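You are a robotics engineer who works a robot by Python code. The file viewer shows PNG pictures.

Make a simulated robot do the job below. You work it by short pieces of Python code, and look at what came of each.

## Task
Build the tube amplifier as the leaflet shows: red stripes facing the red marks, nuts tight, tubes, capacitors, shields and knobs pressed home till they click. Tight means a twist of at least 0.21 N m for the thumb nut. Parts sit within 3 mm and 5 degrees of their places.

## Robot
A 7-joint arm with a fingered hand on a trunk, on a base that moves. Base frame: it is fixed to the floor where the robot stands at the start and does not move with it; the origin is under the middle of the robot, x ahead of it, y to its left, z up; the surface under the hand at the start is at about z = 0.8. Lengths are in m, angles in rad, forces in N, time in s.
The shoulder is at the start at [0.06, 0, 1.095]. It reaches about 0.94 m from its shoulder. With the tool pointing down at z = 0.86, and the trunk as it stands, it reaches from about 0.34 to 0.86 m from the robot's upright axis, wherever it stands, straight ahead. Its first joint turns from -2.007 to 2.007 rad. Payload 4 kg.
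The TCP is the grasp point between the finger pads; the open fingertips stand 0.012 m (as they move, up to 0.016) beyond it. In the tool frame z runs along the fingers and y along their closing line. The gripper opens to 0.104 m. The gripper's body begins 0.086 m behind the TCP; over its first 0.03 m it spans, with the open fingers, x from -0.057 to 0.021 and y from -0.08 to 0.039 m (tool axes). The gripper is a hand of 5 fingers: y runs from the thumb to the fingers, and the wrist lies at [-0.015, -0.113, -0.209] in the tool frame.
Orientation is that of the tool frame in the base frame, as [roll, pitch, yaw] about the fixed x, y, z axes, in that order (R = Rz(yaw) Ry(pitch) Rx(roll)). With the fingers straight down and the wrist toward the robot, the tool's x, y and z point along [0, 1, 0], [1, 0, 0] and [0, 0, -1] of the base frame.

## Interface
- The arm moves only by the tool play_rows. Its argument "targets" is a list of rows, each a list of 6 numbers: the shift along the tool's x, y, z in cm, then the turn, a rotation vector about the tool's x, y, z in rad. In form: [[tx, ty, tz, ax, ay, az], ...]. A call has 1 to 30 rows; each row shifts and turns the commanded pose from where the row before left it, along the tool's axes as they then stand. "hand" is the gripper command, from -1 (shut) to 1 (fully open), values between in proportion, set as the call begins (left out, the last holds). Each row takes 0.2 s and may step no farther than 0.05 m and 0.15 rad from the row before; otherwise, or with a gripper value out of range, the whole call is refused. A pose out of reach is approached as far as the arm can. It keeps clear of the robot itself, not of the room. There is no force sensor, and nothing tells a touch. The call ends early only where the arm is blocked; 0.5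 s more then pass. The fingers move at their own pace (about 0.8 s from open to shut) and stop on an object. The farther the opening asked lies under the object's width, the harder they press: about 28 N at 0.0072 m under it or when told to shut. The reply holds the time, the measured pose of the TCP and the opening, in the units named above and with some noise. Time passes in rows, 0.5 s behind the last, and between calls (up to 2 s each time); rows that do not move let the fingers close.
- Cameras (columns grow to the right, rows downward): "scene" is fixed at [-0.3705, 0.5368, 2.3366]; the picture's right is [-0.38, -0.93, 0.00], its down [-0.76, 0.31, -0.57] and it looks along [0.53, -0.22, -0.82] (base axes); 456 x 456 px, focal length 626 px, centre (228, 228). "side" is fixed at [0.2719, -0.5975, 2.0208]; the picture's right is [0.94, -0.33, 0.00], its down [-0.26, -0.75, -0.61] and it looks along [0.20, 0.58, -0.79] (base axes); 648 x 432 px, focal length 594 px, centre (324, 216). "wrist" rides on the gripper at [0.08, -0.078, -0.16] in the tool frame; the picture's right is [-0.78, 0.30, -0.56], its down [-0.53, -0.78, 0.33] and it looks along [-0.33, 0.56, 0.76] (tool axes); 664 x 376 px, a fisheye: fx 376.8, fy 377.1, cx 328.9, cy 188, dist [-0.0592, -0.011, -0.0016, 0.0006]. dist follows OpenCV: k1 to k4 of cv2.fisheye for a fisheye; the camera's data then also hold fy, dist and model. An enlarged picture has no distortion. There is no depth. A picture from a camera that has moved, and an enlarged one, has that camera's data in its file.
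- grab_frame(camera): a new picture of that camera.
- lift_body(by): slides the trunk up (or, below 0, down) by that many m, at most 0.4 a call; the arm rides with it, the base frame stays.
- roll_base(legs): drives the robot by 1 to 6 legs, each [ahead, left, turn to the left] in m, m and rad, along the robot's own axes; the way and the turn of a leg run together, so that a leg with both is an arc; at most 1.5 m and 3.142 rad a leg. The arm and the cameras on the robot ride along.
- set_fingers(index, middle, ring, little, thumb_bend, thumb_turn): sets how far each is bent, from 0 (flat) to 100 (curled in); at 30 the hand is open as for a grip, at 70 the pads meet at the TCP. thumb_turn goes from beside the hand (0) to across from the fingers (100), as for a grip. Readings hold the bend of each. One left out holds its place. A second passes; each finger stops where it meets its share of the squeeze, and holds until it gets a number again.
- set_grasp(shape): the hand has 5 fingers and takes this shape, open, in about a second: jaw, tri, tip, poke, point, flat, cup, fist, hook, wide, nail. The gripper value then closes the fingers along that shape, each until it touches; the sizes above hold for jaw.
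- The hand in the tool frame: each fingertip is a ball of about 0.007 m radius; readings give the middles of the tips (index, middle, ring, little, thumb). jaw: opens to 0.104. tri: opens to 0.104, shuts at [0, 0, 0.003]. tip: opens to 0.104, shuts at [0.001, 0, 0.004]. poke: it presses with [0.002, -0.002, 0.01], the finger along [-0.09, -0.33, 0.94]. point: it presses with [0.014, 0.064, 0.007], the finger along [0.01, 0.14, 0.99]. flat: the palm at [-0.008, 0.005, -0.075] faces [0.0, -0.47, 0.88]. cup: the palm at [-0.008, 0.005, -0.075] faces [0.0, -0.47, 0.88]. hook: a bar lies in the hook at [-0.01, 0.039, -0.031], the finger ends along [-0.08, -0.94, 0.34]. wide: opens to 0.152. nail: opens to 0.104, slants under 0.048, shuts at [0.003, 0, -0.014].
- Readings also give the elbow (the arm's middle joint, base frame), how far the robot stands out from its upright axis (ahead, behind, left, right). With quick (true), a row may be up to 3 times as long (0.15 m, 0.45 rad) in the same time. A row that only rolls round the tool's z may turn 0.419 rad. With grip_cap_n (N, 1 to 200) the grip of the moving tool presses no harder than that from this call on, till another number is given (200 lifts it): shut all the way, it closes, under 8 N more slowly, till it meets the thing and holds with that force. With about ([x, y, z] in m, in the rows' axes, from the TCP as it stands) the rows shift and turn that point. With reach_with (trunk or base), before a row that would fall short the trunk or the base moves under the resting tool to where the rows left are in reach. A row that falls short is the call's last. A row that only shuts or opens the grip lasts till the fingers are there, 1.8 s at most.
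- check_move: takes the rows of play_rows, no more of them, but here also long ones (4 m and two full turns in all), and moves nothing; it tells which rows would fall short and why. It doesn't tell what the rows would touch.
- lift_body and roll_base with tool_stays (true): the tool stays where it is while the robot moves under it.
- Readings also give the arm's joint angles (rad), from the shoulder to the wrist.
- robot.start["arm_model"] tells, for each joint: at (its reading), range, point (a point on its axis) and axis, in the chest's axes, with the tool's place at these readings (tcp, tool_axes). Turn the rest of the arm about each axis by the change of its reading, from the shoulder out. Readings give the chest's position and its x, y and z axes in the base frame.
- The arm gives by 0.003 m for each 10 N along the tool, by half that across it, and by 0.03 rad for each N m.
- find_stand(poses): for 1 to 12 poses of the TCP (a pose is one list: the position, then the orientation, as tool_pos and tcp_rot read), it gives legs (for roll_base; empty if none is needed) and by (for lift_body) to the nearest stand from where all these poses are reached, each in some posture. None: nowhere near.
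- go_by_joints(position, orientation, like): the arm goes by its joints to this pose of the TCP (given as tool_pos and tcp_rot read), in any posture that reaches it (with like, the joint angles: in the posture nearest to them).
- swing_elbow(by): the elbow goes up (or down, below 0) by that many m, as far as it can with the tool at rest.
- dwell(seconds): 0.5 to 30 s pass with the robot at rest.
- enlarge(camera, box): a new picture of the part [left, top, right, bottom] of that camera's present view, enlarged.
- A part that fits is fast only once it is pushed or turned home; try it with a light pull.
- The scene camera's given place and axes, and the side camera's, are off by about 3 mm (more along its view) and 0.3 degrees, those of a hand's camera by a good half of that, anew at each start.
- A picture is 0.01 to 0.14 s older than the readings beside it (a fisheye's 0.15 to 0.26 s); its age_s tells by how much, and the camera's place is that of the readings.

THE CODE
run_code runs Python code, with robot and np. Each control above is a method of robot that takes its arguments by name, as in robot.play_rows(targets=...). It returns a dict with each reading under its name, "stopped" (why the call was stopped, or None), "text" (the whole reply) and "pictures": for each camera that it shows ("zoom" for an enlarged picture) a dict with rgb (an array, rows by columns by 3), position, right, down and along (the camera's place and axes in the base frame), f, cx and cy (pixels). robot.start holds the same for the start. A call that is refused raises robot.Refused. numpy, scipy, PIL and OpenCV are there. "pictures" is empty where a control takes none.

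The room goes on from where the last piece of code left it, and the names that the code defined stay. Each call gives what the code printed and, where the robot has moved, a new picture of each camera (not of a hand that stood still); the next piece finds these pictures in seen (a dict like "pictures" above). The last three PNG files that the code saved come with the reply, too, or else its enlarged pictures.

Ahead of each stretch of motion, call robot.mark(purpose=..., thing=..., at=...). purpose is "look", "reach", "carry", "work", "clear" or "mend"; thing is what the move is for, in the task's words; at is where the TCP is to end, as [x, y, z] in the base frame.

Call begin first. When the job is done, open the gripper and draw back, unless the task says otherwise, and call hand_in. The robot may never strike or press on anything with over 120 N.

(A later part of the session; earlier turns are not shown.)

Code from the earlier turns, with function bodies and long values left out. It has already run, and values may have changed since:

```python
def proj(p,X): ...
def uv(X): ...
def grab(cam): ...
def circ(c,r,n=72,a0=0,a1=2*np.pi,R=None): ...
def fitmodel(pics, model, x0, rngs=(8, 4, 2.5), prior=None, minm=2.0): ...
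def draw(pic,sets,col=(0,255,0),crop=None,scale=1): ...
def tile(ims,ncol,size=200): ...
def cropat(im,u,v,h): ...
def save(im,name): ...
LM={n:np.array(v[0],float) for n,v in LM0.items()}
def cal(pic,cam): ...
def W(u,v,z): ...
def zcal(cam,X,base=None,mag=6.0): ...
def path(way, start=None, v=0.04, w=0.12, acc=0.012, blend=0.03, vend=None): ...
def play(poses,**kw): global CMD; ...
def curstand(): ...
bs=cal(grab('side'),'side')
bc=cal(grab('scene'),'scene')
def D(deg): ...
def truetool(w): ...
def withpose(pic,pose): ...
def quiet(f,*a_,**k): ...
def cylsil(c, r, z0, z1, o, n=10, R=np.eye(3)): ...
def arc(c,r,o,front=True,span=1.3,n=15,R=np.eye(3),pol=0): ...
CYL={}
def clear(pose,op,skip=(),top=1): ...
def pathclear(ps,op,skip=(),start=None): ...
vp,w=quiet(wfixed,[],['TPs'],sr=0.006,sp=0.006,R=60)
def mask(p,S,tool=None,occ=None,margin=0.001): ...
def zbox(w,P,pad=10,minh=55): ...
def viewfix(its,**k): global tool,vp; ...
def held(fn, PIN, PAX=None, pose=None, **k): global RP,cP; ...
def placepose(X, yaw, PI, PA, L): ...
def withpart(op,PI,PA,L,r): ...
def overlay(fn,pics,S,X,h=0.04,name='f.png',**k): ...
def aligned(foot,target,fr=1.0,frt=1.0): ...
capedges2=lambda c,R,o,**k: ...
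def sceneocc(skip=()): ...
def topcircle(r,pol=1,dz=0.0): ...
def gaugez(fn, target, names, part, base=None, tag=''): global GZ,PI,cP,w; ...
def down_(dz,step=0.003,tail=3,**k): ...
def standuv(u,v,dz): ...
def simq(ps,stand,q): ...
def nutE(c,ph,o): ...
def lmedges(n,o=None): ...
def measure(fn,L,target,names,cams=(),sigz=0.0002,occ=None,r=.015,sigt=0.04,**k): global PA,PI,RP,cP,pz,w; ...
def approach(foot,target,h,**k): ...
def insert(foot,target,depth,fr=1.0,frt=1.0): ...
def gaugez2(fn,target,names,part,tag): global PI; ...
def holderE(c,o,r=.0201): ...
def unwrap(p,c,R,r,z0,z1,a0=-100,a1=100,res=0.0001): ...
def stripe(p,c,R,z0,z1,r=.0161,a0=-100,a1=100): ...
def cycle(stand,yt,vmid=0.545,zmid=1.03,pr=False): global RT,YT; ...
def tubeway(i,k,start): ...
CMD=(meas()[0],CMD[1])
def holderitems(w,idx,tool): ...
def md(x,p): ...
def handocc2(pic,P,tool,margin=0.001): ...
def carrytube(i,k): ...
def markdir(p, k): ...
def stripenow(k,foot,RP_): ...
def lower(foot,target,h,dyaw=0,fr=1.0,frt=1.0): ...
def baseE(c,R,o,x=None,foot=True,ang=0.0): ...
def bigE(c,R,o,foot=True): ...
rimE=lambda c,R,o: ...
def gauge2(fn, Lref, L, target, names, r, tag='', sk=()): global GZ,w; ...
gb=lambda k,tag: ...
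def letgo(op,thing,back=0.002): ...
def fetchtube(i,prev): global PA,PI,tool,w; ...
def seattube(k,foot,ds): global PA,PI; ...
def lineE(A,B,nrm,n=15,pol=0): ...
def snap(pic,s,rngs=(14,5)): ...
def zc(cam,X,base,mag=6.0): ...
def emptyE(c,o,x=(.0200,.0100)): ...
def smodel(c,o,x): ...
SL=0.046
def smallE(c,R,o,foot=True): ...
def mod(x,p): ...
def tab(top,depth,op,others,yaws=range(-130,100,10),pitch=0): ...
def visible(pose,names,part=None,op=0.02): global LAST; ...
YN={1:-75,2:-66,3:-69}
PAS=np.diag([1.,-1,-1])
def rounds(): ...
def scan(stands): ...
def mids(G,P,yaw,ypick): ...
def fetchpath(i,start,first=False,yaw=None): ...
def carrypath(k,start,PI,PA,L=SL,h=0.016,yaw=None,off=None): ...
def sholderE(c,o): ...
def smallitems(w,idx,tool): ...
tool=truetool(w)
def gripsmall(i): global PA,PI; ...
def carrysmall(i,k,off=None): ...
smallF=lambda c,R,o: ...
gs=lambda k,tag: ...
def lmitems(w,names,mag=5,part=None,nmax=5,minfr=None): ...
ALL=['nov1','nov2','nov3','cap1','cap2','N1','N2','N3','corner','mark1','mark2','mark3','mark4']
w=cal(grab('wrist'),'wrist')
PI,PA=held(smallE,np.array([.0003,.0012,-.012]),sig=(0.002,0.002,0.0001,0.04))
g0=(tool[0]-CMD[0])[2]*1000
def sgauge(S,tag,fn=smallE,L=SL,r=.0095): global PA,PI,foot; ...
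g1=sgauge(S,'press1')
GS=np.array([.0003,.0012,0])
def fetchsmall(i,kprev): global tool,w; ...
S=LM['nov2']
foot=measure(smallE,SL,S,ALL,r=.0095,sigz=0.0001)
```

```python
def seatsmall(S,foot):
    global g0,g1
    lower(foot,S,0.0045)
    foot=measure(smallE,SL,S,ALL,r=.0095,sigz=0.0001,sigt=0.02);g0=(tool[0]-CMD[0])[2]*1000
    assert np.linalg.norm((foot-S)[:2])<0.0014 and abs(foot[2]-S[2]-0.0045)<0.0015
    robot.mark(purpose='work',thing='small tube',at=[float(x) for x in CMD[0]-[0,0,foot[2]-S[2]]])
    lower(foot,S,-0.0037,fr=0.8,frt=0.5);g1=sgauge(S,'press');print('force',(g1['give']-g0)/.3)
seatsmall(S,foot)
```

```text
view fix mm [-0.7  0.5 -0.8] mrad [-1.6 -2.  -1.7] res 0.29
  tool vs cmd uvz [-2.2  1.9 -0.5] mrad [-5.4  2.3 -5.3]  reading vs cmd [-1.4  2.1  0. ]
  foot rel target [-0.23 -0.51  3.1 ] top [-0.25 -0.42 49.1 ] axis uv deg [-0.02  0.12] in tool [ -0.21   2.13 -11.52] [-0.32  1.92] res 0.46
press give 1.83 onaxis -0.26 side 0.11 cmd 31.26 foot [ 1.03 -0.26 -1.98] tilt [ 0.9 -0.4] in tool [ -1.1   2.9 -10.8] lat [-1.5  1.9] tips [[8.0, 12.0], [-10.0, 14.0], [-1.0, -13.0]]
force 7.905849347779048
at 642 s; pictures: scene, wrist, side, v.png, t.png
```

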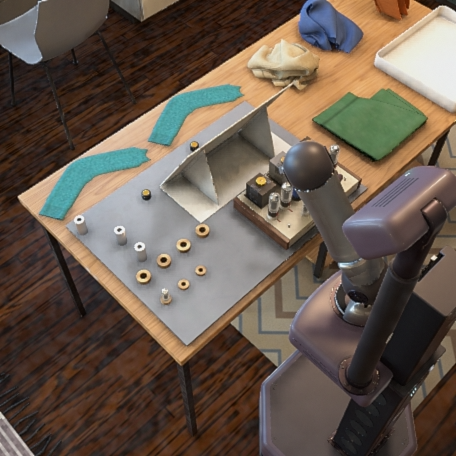

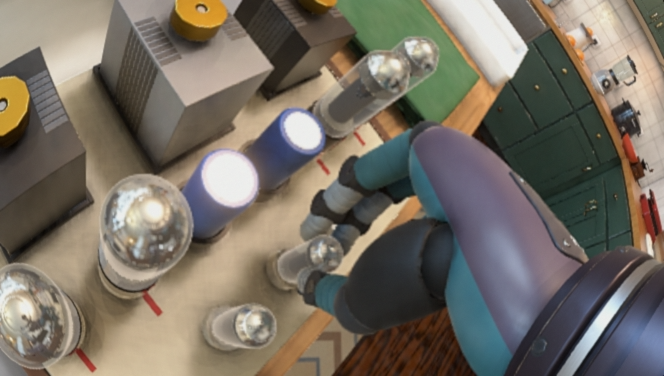

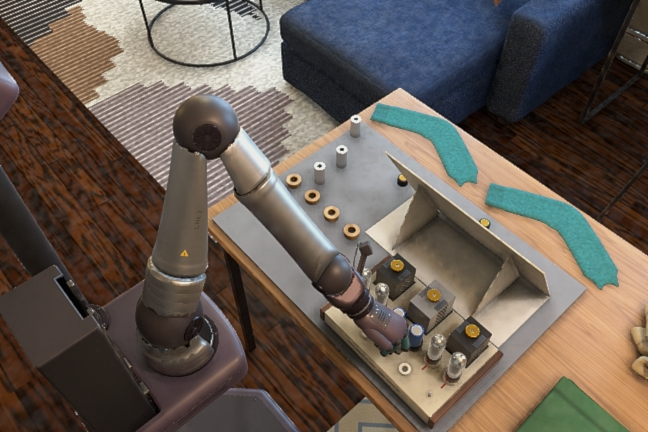

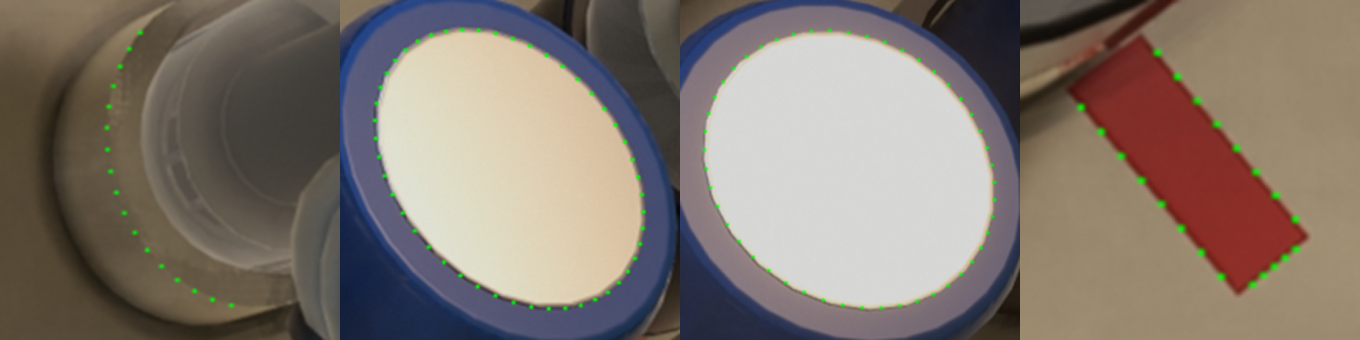

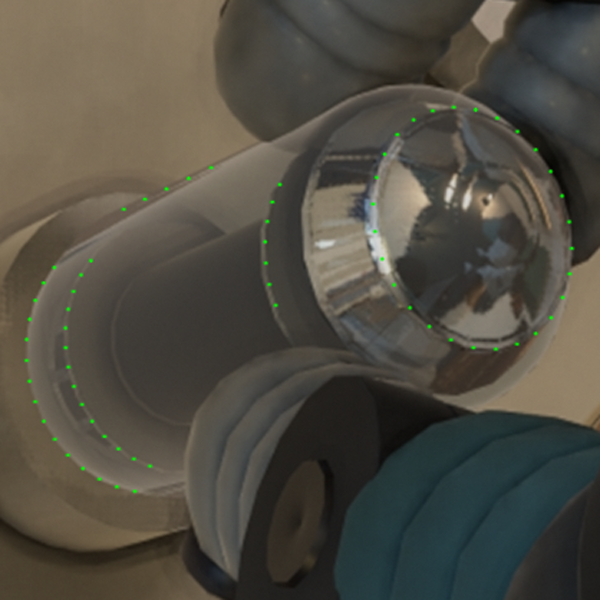

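```python
def pullsmall(S):
    global PI,PA
    PI=tool[1].T@(S+[0,0,SL]-tool[0]);PA=tool[1].T
    down_(-(g1['give']-g0+2.1)/1000,step=0.003);PI=PI+[0,0,.001];g2=sgauge(S,'pull');print('pull N',(g0-g2['give'])/.3);return g2
g2=pullsmall(S)
assert g2['onaxis']<0.7
letgo(0.031,'small tube',back=0.0012)
g3=sgauge(S,'free');assert g3['onaxis']<0.7
fetchsmall(1,2);gripsmall(1)
```

```text
pull give -1.83 onaxis -0.12 side 0.04 cmd 35.73 foot [ 1.06 -0.34 -1.95] tilt [ 0.8 -0.4] in tool [ -0.8   3.  -10.1] lat [-1.5  1.6] tips [[8.0, 12.0], [-8.0, 13.0], [-0.0, -14.0]]
pull N 4.313285292016911
free give -0.39 onaxis -0.02 side 0.09 cmd 34.53 foot [ 0.46 -0.07 -0.76] tilt [ 0.2 -0.2] in tool [ -1.1   2.4 -11. ] lat [-2.2  2.5] tips [[10.0, 23.0], [-7.0, 24.0], [-0.0, -25.0]]
[(4.7, 'small1', 'index', 21), (11.6, 'n1', 'thumb', 0), (13.5, 'o1', 'index', 8), (15.4, 'cap2', 'index', 1)] {'err': 0.07, 'clr': 0.27, 'j6': 0.03, 'dq': 0.22, 'mg': 0.19} [-1.69  1.27 -1.31  1.81  1.11  0.64  0.35]
clock: 649.8 | stopped: None | gripper_width: 0.0317 | bend: [58.0, 58.0, 95.0, 96.0, 58.0, 100.0] | joint angles: [-1.674, 1.222, -1.3, 1.859, 1.131, 0.595, 0.288]
  uvz [-0.1801  0.5613  0.8765] err mm [1.7 1.3 1.3] mrad [ 2.3 -2.3 -3.2] rows 25
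  view fix mm [ 1.5  2.7 -1.1] mrad [ -2.    0.1 -10.7] res 0.2
  tool vs cmd uvz [-1.2  4.1  1.2] mrad [  2.   -1.2 -12.9]  reading vs cmd [-0.6  2.1  1.3]
[-0.7231 -0.8792 22.2255]
clock: 652.4 | stopped: None | gripper_width: 0.016 | bend: [66.0, 65.0, 100.0, 100.0, 64.0, 100.0] | joint angles: [-1.653, 1.25, -1.255, 1.854, 1.183, 0.555, 0.253]
  uvz [-0.1813  0.5639  0.8547] err mm [2.5 3.7 1.7] mrad [ 1.4 -3.9 -0.1] rows 3
[[0.0076, 0.0129, 0.004], [-0.0097, 0.0142, 0.0031], [-0.025, -0.0075, -0.0632], [-0.0365, -0.0064, -0.068], [0.001, -0.013, 0.0023]]
  in tool [ -0.57   2.77 -11.49] axis in tool deg [0.66 2.02] res 0.3
at 652 s; pictures: scene, wrist, side, v.png, t.png
```

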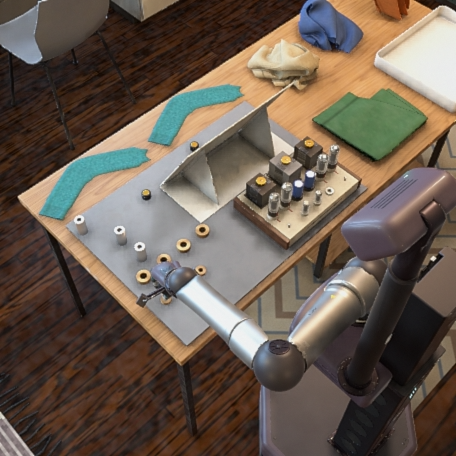

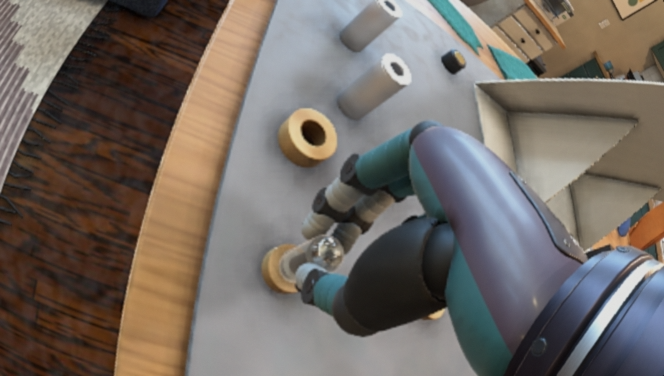

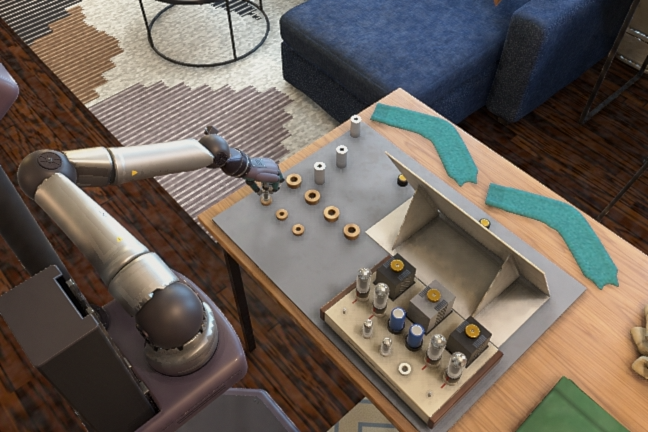

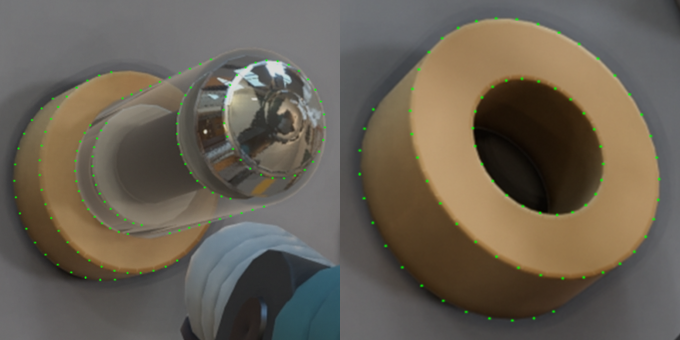

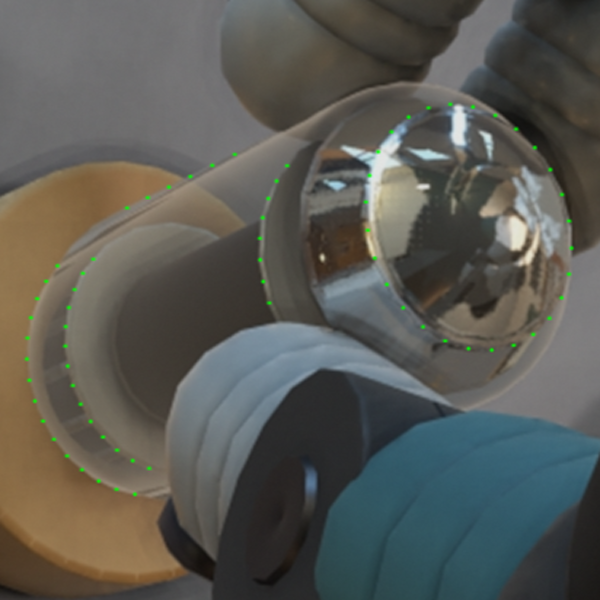

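```python
w=cal(grab('wrist'),'wrist');tool=truetool(w)
quiet(viewfix,lmitems(w,['bh1'])+[(lambda p:(p,mask(p,sholderE(CYL['sh1'][0],w['position']),tool)))(zbox(w,circ(CYL['sh1'][0],.016,8)[0]))])
wv=withpose(w,vp);ZSH=[withpose(zbox(wv,np.vstack([circ(LM[n],.016,8)[0],circ(LM[n]-[0,0,.06],.016,8)[0]]),pad=4),vp) for n in('shield3','shield2')]
ZSH+=[zcal(c_,LM[n]-[0,0,.03],{'scene':bc,'side':bs}[c_],6) for c_ in('scene','side') for n in('shield2','shield1')]
save(tile([z['rgb'] for z in ZSH],3,560),'z.png')
r=carrysmall(1,3,off=W(-.002,.002,.0005));S=LM['nov3']
foot=measure(smallE,SL,S,ALL,r=.0095,sigz=0.0001)
```

```text
[(12.8, 'chassis', 'part', 24), (12.9, 'o1', 'part', 15), (13.8, 'o3', 'index', 24), (15.6, 'n2', 'part', 19)] {'err': 0.09, 'clr': 0.27, 'j6': 0.07, 'dq': 0.14, 'mg': 0.2} [-0.31  0.59 -1.02  2.22  1.2   0.07 -0.44]
clock: 658.1 | stopped: None | gripper_width: 0.016 | bend: [67.0, 65.0, 100.0, 100.0, 64.0, 100.0] | joint angles: [-0.208, 0.583, -0.949, 2.183, 1.19, 0.077, -0.473]
  uvz [0.393  0.4776 0.919 ] err mm [2.2 2.7 0.9] mrad [ 0.2  2.2 -3.9] rows 28
  view fix mm [-1.6  0.1 -0.8] mrad [ 0.3 -0.2 -1.6] res 0.3
  tool vs cmd uvz [-2.4  2.5  0.4] mrad [ 1.4  0.6 -5.3]  reading vs cmd [-1.6  3.   0.9]
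  foot rel target [-0.09 -0.3  15.88] top [ 0.46 -0.4  61.88] axis uv deg [ 0.69 -0.12] in tool [ -1.66   3.21 -11.48] [0.33 2.54] res 0.48
at 658 s; pictures: scene, wrist, side, z.png, v.png, t.png
```

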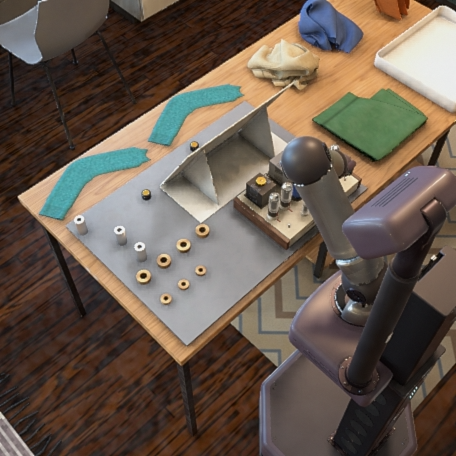

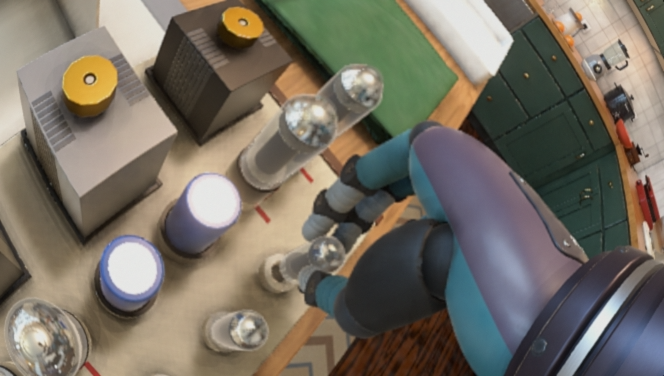

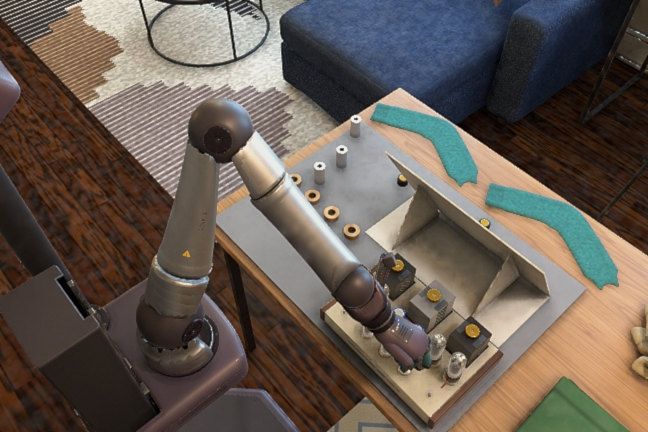

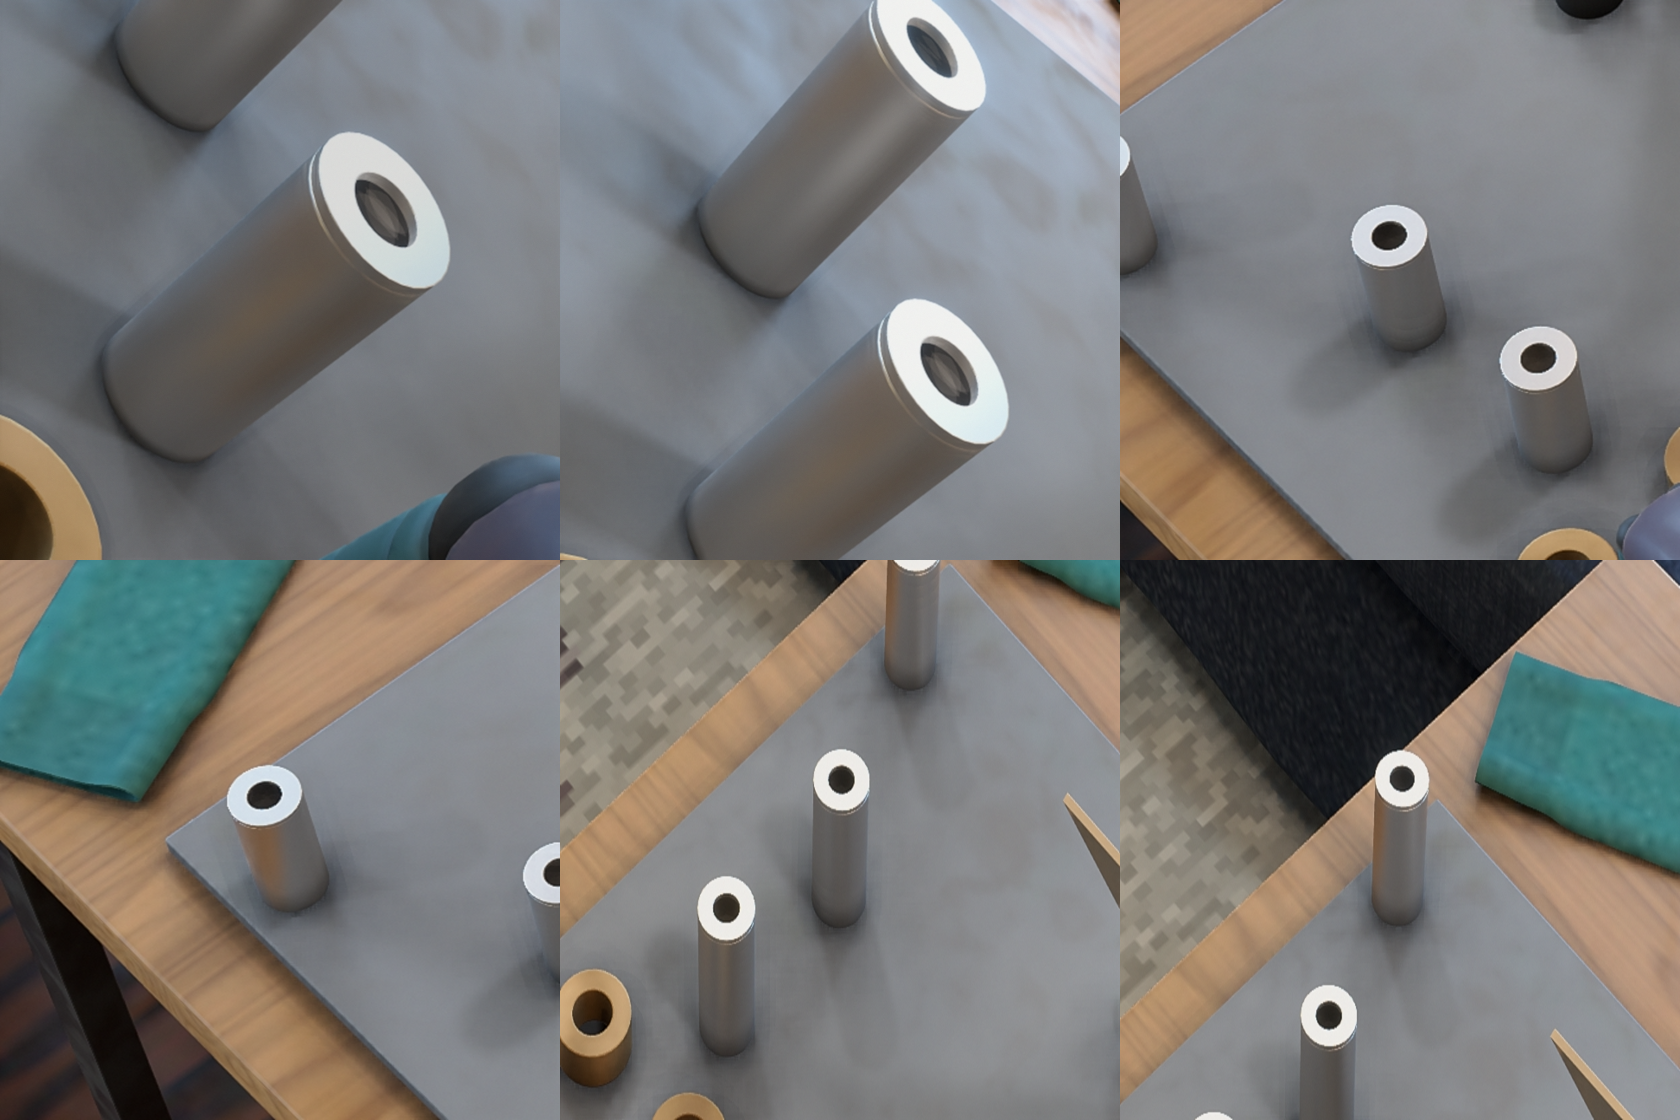

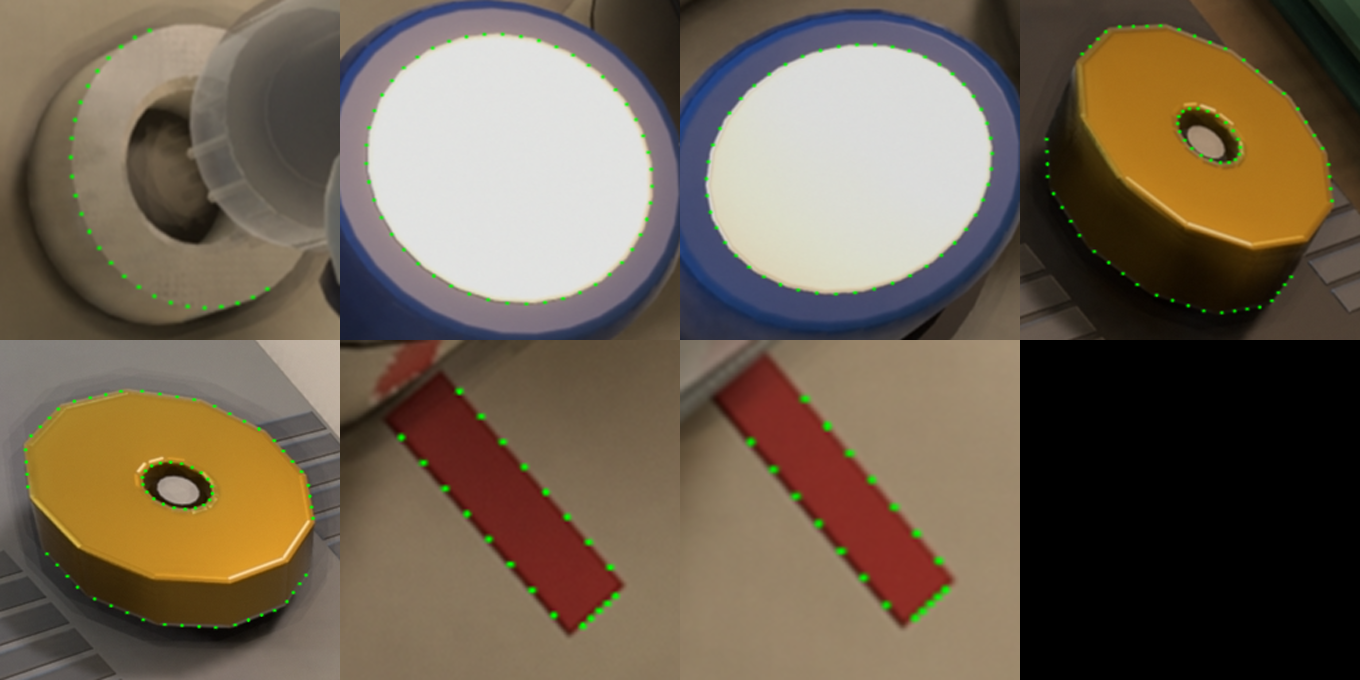

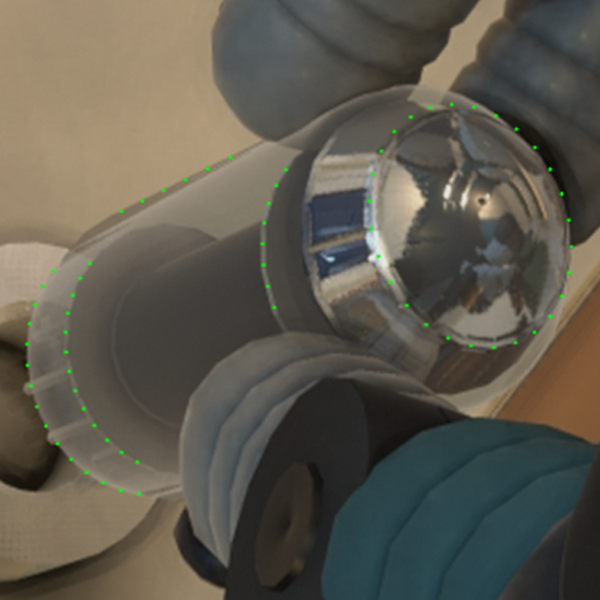

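```python
seatsmall(S,foot)
assert g1['onaxis']<0.7
g2=pullsmall(S)
```

```text
view fix mm [-2.1  0.2 -0.3] mrad [-1.6 -1.6 -2.1] res 0.31
  tool vs cmd uvz [-2.8  1.8 -0.3] mrad [ 0.4 -2.5 -7.1]  reading vs cmd [-1.4  2.  -0.7]
  foot rel target [-0.45 -0.13  3.85] top [-0.85 -0.61 49.84] axis uv deg [-0.49 -0.59] in tool [ -1.43   2.93 -11.49] [0.04 2.03] res 0.43
press give 2.12 onaxis -0.23 side -0.07 cmd 30.97 foot [ 0.81 -0.41 -1.68] tilt [ 0.9 -0.3] in tool [ -2.2   3.8 -11.1] lat [-2.1  1.8] tips [[7.0, 12.0], [-10.0, 14.0], [-1.0, -13.0]]
force 7.950066567100622
pull give -1.45 onaxis -0.23 side -0.08 cmd 35.45 foot [ 0.64 -0.36 -1.41] tilt [ 0.9 -0.2] in tool [ -1.4   3.7 -10.4] lat [-2.   1.3] tips [[10.0, 11.0], [-11.0, 14.0], [-1.0, -12.0]]
pull N 3.9335562600410308
at 664 s; pictures: scene, wrist, side, v.png, t.png
```

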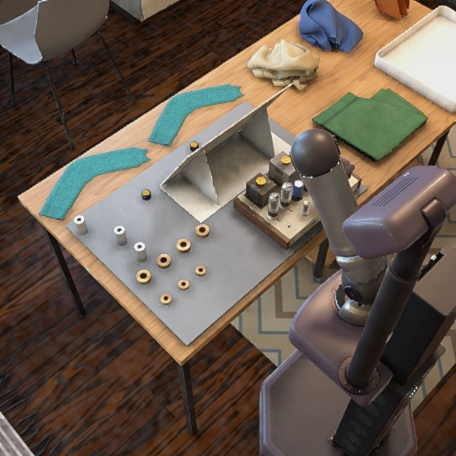

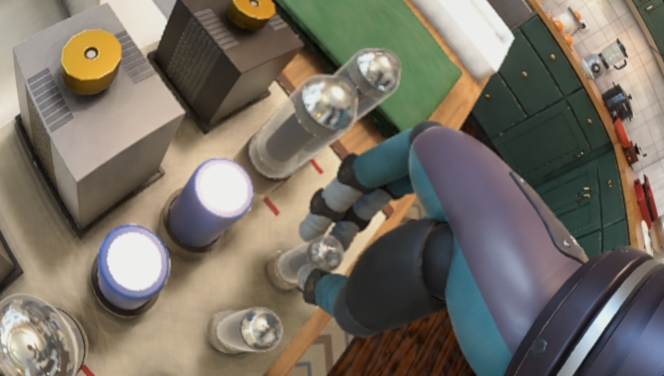

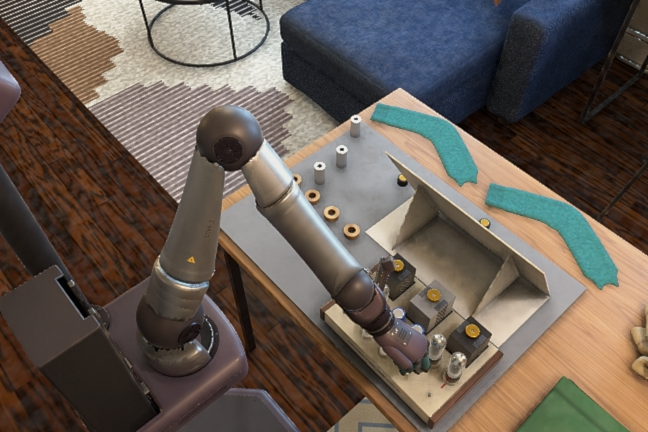

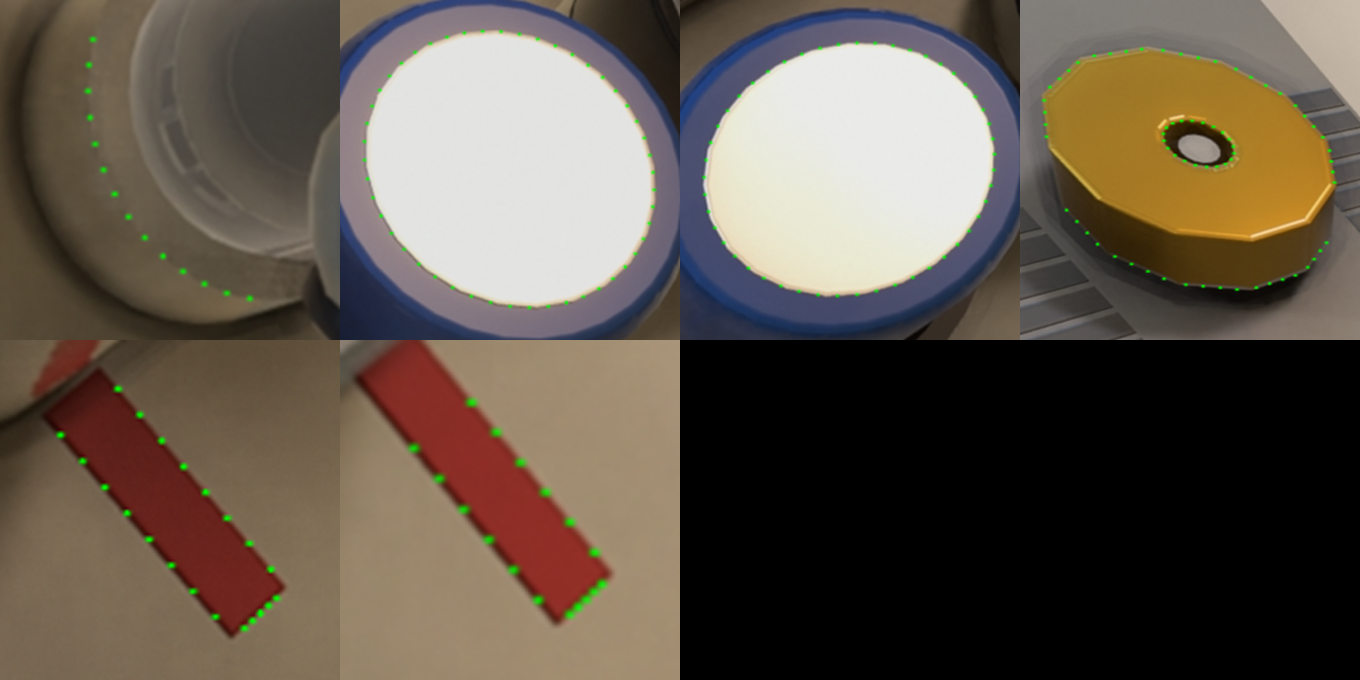

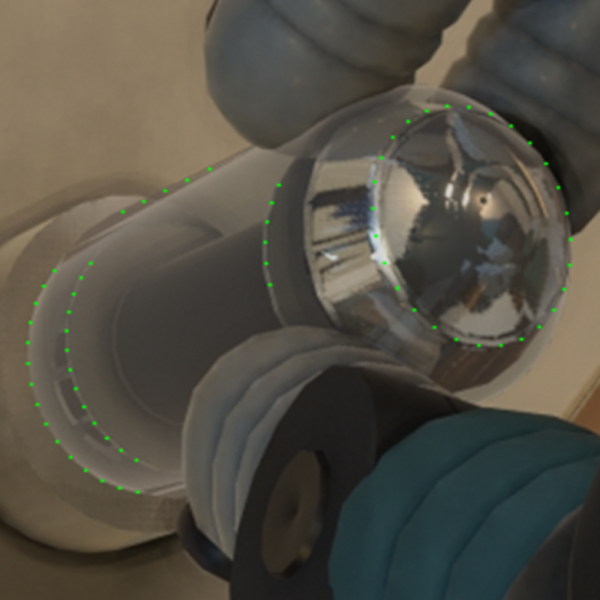

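```python
letgo(0.035,'small tube',back=0.0012)
g3=sgauge(S,'free')
CYL['n3']=(LM['nov3']+[0,0,SL],.0105,.008);ALL.remove('nov3')
def shmodel(c,o,x):
    r1,r2,r3,r4,zb=x
    return [(*circ(c,r1,36),1),(*circ(c,r2,20),-1)]+cylsil(c,r3,-.052,-.006,o,10)+arc(c*[1,1,0]+[0,0,zb],r4,o,span=1.2,n=13)
pics=[dict(ZSH[0],n=3),dict(ZSH[1],n=2),dict(ZSH[2],n=2),dict(ZSH[2],n=3),dict(ZSH[3],n=1),dict(ZSH[4],n=2),dict(ZSH[4],n=3),dict(ZSH[5],n=1)]
def mod(x,p): i=p['n']-1;return mask(p,shmodel(np.r_[x[2*i:2*i+2],x[6]],p['position'],x[7:]))
x0=np.r_[LM['shield1'][:2],LM['shield2'][:2],LM['shield3'][:2],.8695,.0145,.0066,.0146,.0146,.810]
ms={id(p):[len(s_[0]) for s_ in mod(x0,p)] for p in pics}
def mod(x,p):
    i=p['n']-1;S_=shmodel(np.r_[x[2*i:2*i+2],x[6]],p['position'],x[7:]);return S_[2:] if p is pics[1] else S_
x,e=fitmodel(pics,mod,x0,(10,6,3,2),prior=lambda y:(y-x0)/.003);print([(uv(np.r_[x[2*i:2*i+2],x[6]])*1000).round(1) for i in range(3)],x[7:]*1000,e)
ims=[]
for p in pics:
    P=np.vstack([s_[0] for s_ in mod(x,p)]);px=proj(p,P);lo,hi=px.min(0),px.max(0);sc_=1 if p['cam']=='wrist' else 3;ims.append(cropat(draw(p,[P],scale=sc_),*(sc_*(lo+hi)/2),int(sc_*((hi-lo).max()/2+6)+10)))
save(tile(ims,4,440),'z.png');XSH=x
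import itertools
HL=.060;ZC=LM['oct1'][2]-.014
res={}
for k in(1,2,3):
    oth=[j for j in(1,2,3) if j!=k and abs(j-k)==1]
    for done in itertools.chain.from_iterable(itertools.combinations(oth,n_) for n_ in range(len(oth)+1)):
        for j in done: CYL['s%d'%j]=(LM['nov%d'%j]*[1,1,0]+[0,0,ZC+HL],.0146,0)
        L=[]
        for y in range(-130,70,5):
            R=D(y);p=LM['nov%d'%k]*[1,1,0]+[0,0,ZC+HL-.008]-R@np.array([0,.0015,0]);L.append((clear((p,R),.035,('n%d'%k,))[0][0],y))
        best=[L[i] for i in range(len(L)) if (i==0 or L[i][0]>=L[i-1][0]) and (i==len(L)-1 or L[i][0]>=L[i+1][0]) and L[i][0]>3]
        print(k,'after',done,best)
        for j in done: CYL.pop('s%d'%j)
```

```text
free give -0.38 onaxis -0.26 side -0.00 cmd 34.25 foot [ 0.63 -0.27 -1.35] tilt [ 0.6 -0.3] in tool [ -2.6   4.  -10.6] lat [-2.9  2.2] tips [[9.0, 25.0], [-10.0, 26.0], [-0.0, -26.0]]
[array([-205.7,  910.9,  869.9]), array([-145.4,  801.3,  869.9]), array([-139.4,  717. ,  869.9])] [ 14.48     6.7945  14.2553  14.4729 809.3462] 0.31097924110861175
1 after () [(10.6, -125), (9.2, -90), (9.4, -60), (7.6, -25), (3.7, 60)]
1 after (2,) [(4.1, -130), (5.9, -45), (7.6, -25), (3.7, 60)]
2 after () [(10.7, -125), (7.7, -95), (7.7, -85), (9.2, -60), (6.8, -25), (5.5, 0), (6.6, 25), (9.1, 60)]
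2 after (1,) [(10.5, -130), (7.4, -55), (6.8, -25), (5.5, 0), (6.6, 25), (5.3, 45)]
2 after (3,) [(4.1, -130), (5.0, -45), (6.8, -25), (5.5, 0), (6.6, 25), (7.8, 55)]
2 after (1, 3) [(4.1, -130), (5.0, -45), (6.8, -25), (5.5, 0), (6.6, 25), (5.3, 45)]
3 after () [(15.1, -120), (10.7, -70), (3.8, 15)]
3 after (2,) [(10.5, -130), (3.8, -65), (3.8, 15)]
at 665 s; pictures: scene, wrist, side, v.png, t.png, z.png
```

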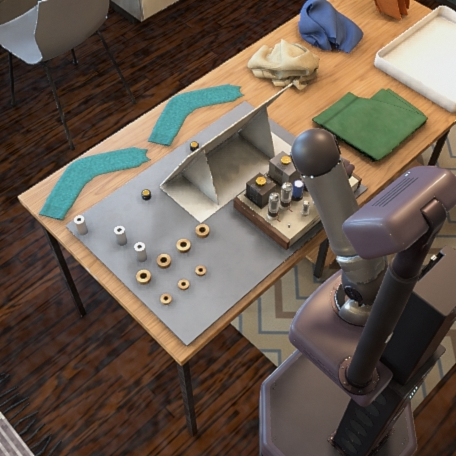

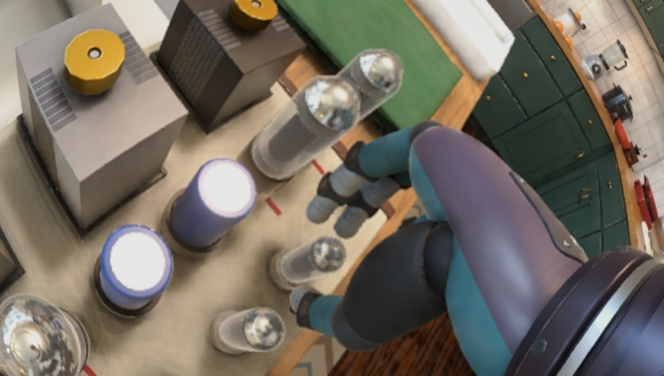

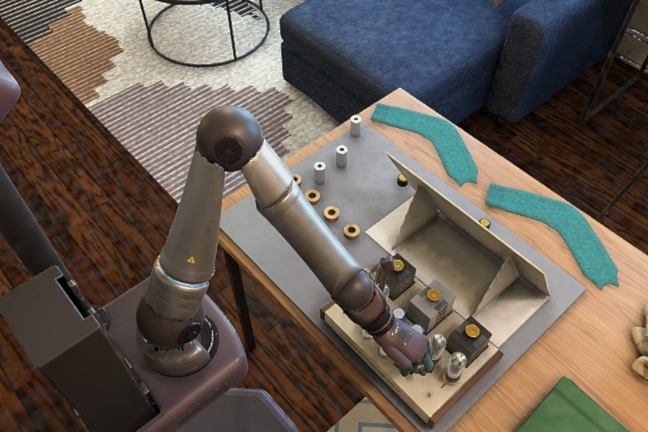

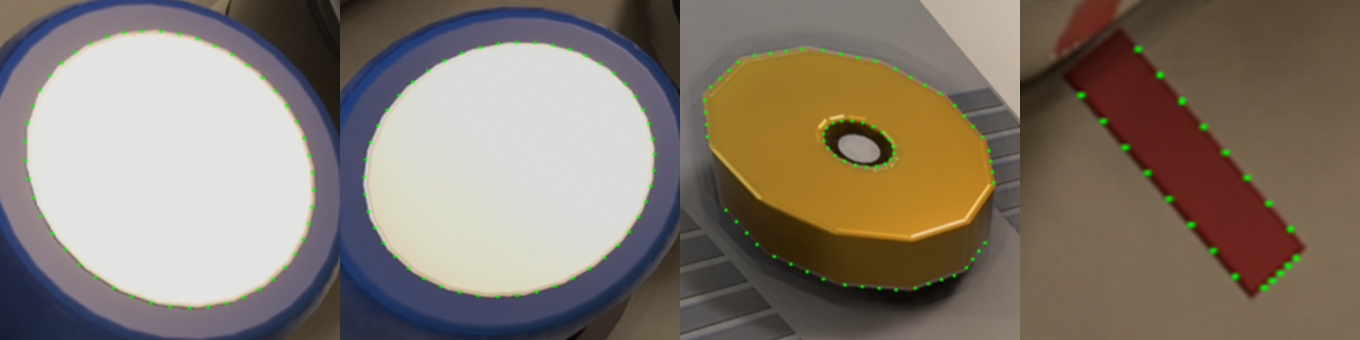

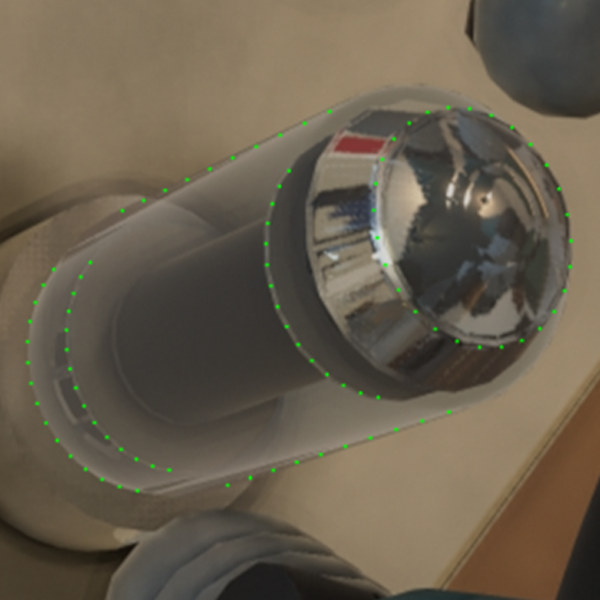

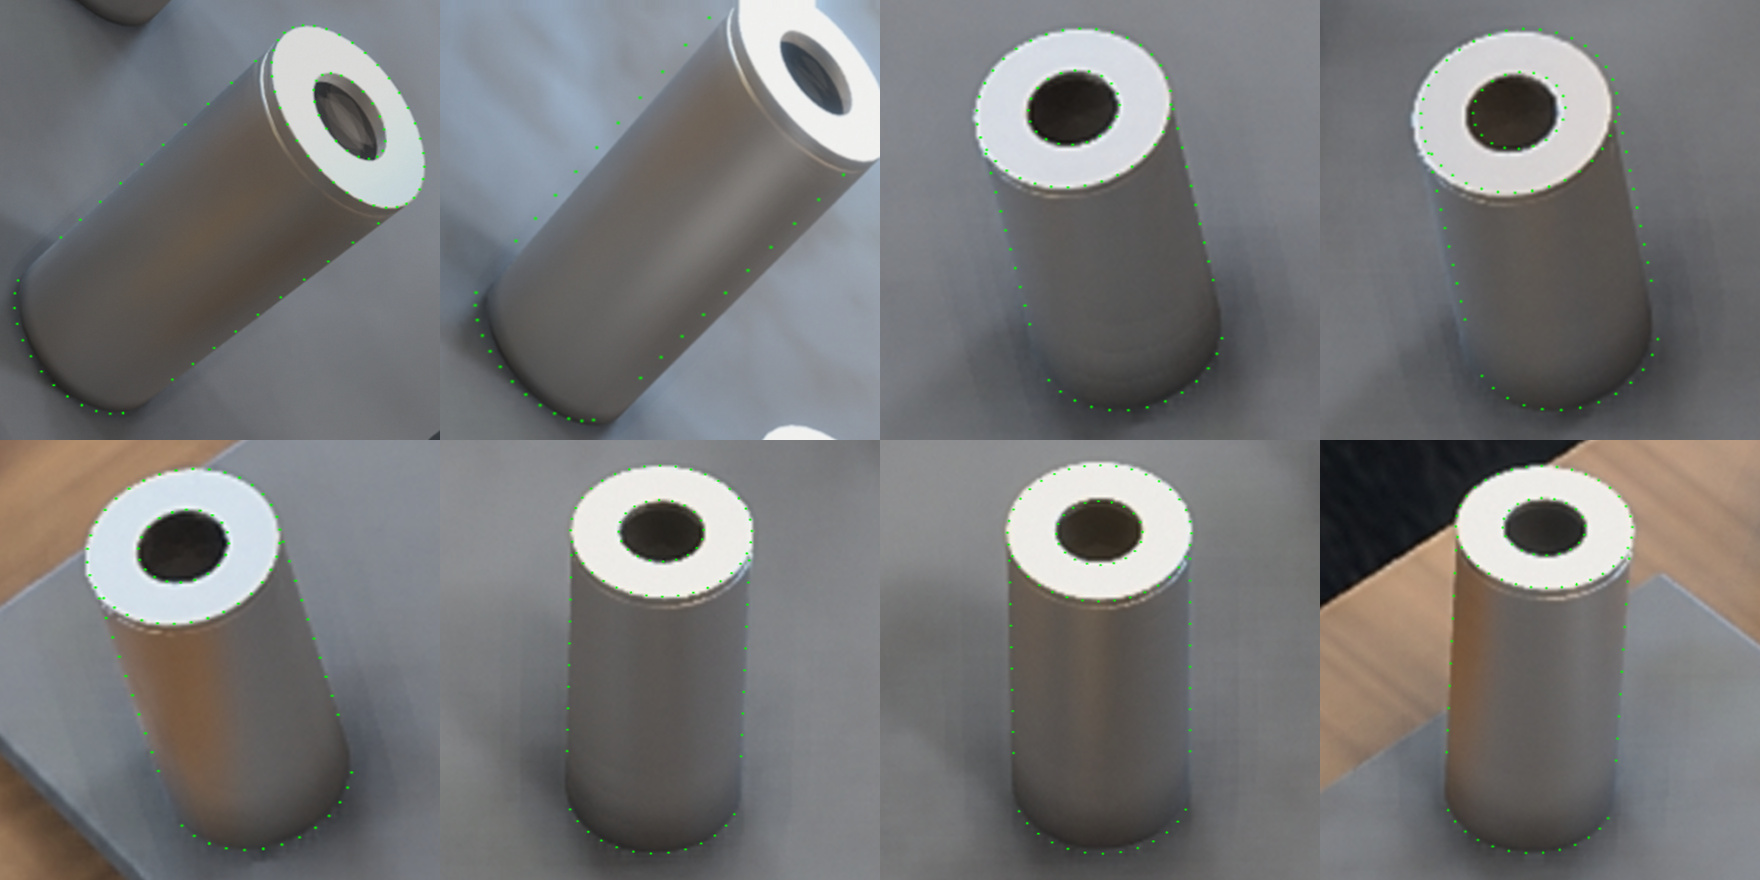

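```python
for n,(u_,v_) in dict(shield1=(-.2057,.9109),shield2=(-.1454,.8013),shield3=(-.1402,.7174)).items(): LM[n]=W(u_,v_,.8699);CYL[n]=(LM[n],.0146,0)
def shieldE(c,R,o,foot=True):
    S_=[(*circ(c,.01448,36,R=R),1),(*circ(c,.0068,20,R=R),-1)]+cylsil(c,.0144,-.056,-.008,o,12,R)
    if foot: S_+=arc(c-R[:,2]*HL,.0144,o,span=1.2,n=19,R=R)
    return S_
SF=lambda k:LM['nov%d'%k]*[1,1,0]+[0,0,ZC]
GH=np.array([0,.0015,0]);PIH=GH+[0,0,-.008];YH={3:-70,1:-60,2:-25};YP={3:-5,2:5,1:22};HH=.064
def hmids(G,P,yaw,ypick):
    up=uv(P);ug=uv(G)
    return [(W(ug[0]+0.03,ug[1]-0.05,0.955),D(ypick)),(W(0.06,0.56,0.99),D(0.6*ypick+0.4*yaw)),(W(0.165,0.475,1.0),D(0.2*ypick+0.8*yaw)),(W(up[0]-0.04,0.468,1.0),D(yaw))]
def hfetchpath(i,start,yaw):
    top=LM['shield%d'%i];R=D(YP[i]);G=top-[0,0,.008]-R@GH;Gc=G-W(-0.001,0.0050,0.003)
    A=[(start[0]+[0,0,0.055],start[1],0.02)]+[(p-[0,0,.012],R_) for p,R_ in hmids(Gc,start[0],yaw,YP[i])[::-1]]+[(Gc+[0,0,0.05],R),(Gc+[0,0,0.025],R,0.02)]
    return G,path(A,start=start,v=0.04,w=0.11,acc=0.008,blend=0.04)
def hcarrypath(i,k,start,PI,PA,off=W(-.002,.002,.0003)):
    P,Rp=placepose(SF(k)+[0,0,HH],YH[k],PI,PA,HL);P=P-off;p,R=start
    C=[(p+[0,0,0.035],R,0.016)]+hmids(p,P,YH[k],YP[i])+[(P+W(-0.003,-0.002,0.018),Rp),(P,Rp,0.012)]
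    return P,path(C,start=start,v=0.04,w=0.11,acc=0.008,blend=0.04)
CYLb=dict(CYL);st_=CMD;q=np.array(LAST['joint angles']);prev='n3';yprev=YN[3]
for i,k in((3,3),(2,1),(1,2)):
    G,ps=hfetchpath(i,st_,yprev);pc=pathclear(ps,0.035,(prev,),start=st_);q,m=simq(ps,curstand(),q);print('fetch',i,len(ps),pc,{a_:round(float(x),2) for a_,x in m.items()},q.round(2))
    st_=(G,D(YP[i]));q,m=simq([st_],curstand(),q);print('   at grip',m['err'].round(2),q.round(2));CYL.pop('shield%d'%i);P,ps=hcarrypath(i,k,st_,PIH,PAS);pc=pathclear(ps,withpart(.025,PIH,PAS,HL+.004,.0146),('mat',),start=st_);q,m=simq(ps,curstand(),q);print('carry',k,len(ps),pc,{a_:round(float(x),2) for a_,x in m.items()},q.round(2))
    st_=(ps[-1][0]-[0,0,HH],ps[-1][1]);q,m=simq([(ps[-1][0]-[0,0,HH*t],ps[-1][1]) for t in(.3,.6,1)],curstand(),q);print('   seated',{a_:round(float(x),2) for a_,x in m.items()},q.round(2));prev='n%d'%k;CYL[prev]=(SF(k)+[0,0,HL],.0146,0);yprev=YH[k]
CYL.clear();CYL.update(CYLb)
```

```text
fetch 3 24 [(3.4, 'shield3', 'index', 23), (8.1, 'n2', 'thumb', 0), (11.4, 'o3', 'index', 1), (32.4, 'o1', 'index', 9)] {'err': 0.07, 'clr': 0.19, 'j6': 0.01, 'dq': 0.18, 'mg': 0.31} [-1.19  1.19 -1.14  1.49  1.18  0.56 -0.08]
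   at grip 0.0 [-1.16  1.22 -1.1   1.47  1.2   0.53 -0.09]
carry 3 24 [(-0.4, 'n3', 'part', 23), (24.7, 'n2', 'part', 19), (24.9, 'n1', 'part', 17), (27.6, 'shield2', 'index', 0)] {'err': 0.07, 'clr': 0.19, 'j6': 0.42, 'dq': 0.15, 'mg': 0.33} [-0.58  0.7  -1.44  2.15  0.95  0.42 -0.18]
   seated {'err': 0.03, 'clr': 0.26, 'j6': 0.15, 'dq': 0.18, 'mg': 0.46} [-0.32  0.65 -1.06  2.19  1.14  0.15 -0.35]
fetch 2 26 [(3.5, 'shield2', 'index', 25), (13.3, 'o3', 'index', 0), (32.1, 'o1', 'index', 9), (35.5, 'o2', 'index', 8)] {'err': 0.06, 'clr': 0.14, 'j6': 0.15, 'dq': 0.17, 'mg': 0.31} [-0.9   1.2  -0.97  1.17  1.11  0.58 -0.22]
   at grip 0.0 [-0.88  1.25 -0.95  1.14  1.12  0.56 -0.22]
carry 1 23 [(-0.4, 'n1', 'part', 22), (31.7, 'o1', 'part', 17), (58.0, 'board', 'palm', 8), (65.0, 'shield1', 'index', 0)] {'err': 0.05, 'clr': 0.14, 'j6': 0.41, 'dq': 0.13, 'mg': 0.29} [-1.07  0.69 -1.63  2.32  0.87  0.41 -0.07]
   seated {'err': 0.04, 'clr': 0.28, 'j6': 0.09, 'dq': 0.22, 'mg': 0.28} [-0.76  0.59 -1.18  2.37  1.03  0.09 -0.18]
fetch 1 28 [(3.4, 'shield1', 'middle', 27), (8.5, 'n2', 'middle', 0), (26.4, 'cap1', 'index', 2), (32.1, 'o2', 'index', 4)] {'err': 76.19, 'clr': 0.09, 'j6': 0.09, 'dq': 0.31, 'mg': 0.0} [-0.35  1.59 -0.93  0.03  0.89  0.96  0.06]
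   at grip 88.71 [-0.35  1.63 -0.93  0.03  0.88  0.94  0.08]
carry 2 27 [(-0.4, 'n2', 'part', 26), (19.1, 'n1', 'part', 22), (30.3, 'o1', 'part', 20), (43.9, 'board', 'palm', 12)] {'err': 110.62, 'clr': 0.08, 'j6': 0.16, 'dq': 0.35, 'mg': 0.0} [-1.75 -0.14 -2.42  2.27  0.47  0.16 -0.72]
   seated {'err': 27.65, 'clr': 0.32, 'j6': 0.0, 'dq': 0.1, 'mg': 0.0} [-1.81 -0.31 -2.46  2.31  0.4  -0.1  -0.73]
at 665 s; pictures: none, as the robot has not moved
```

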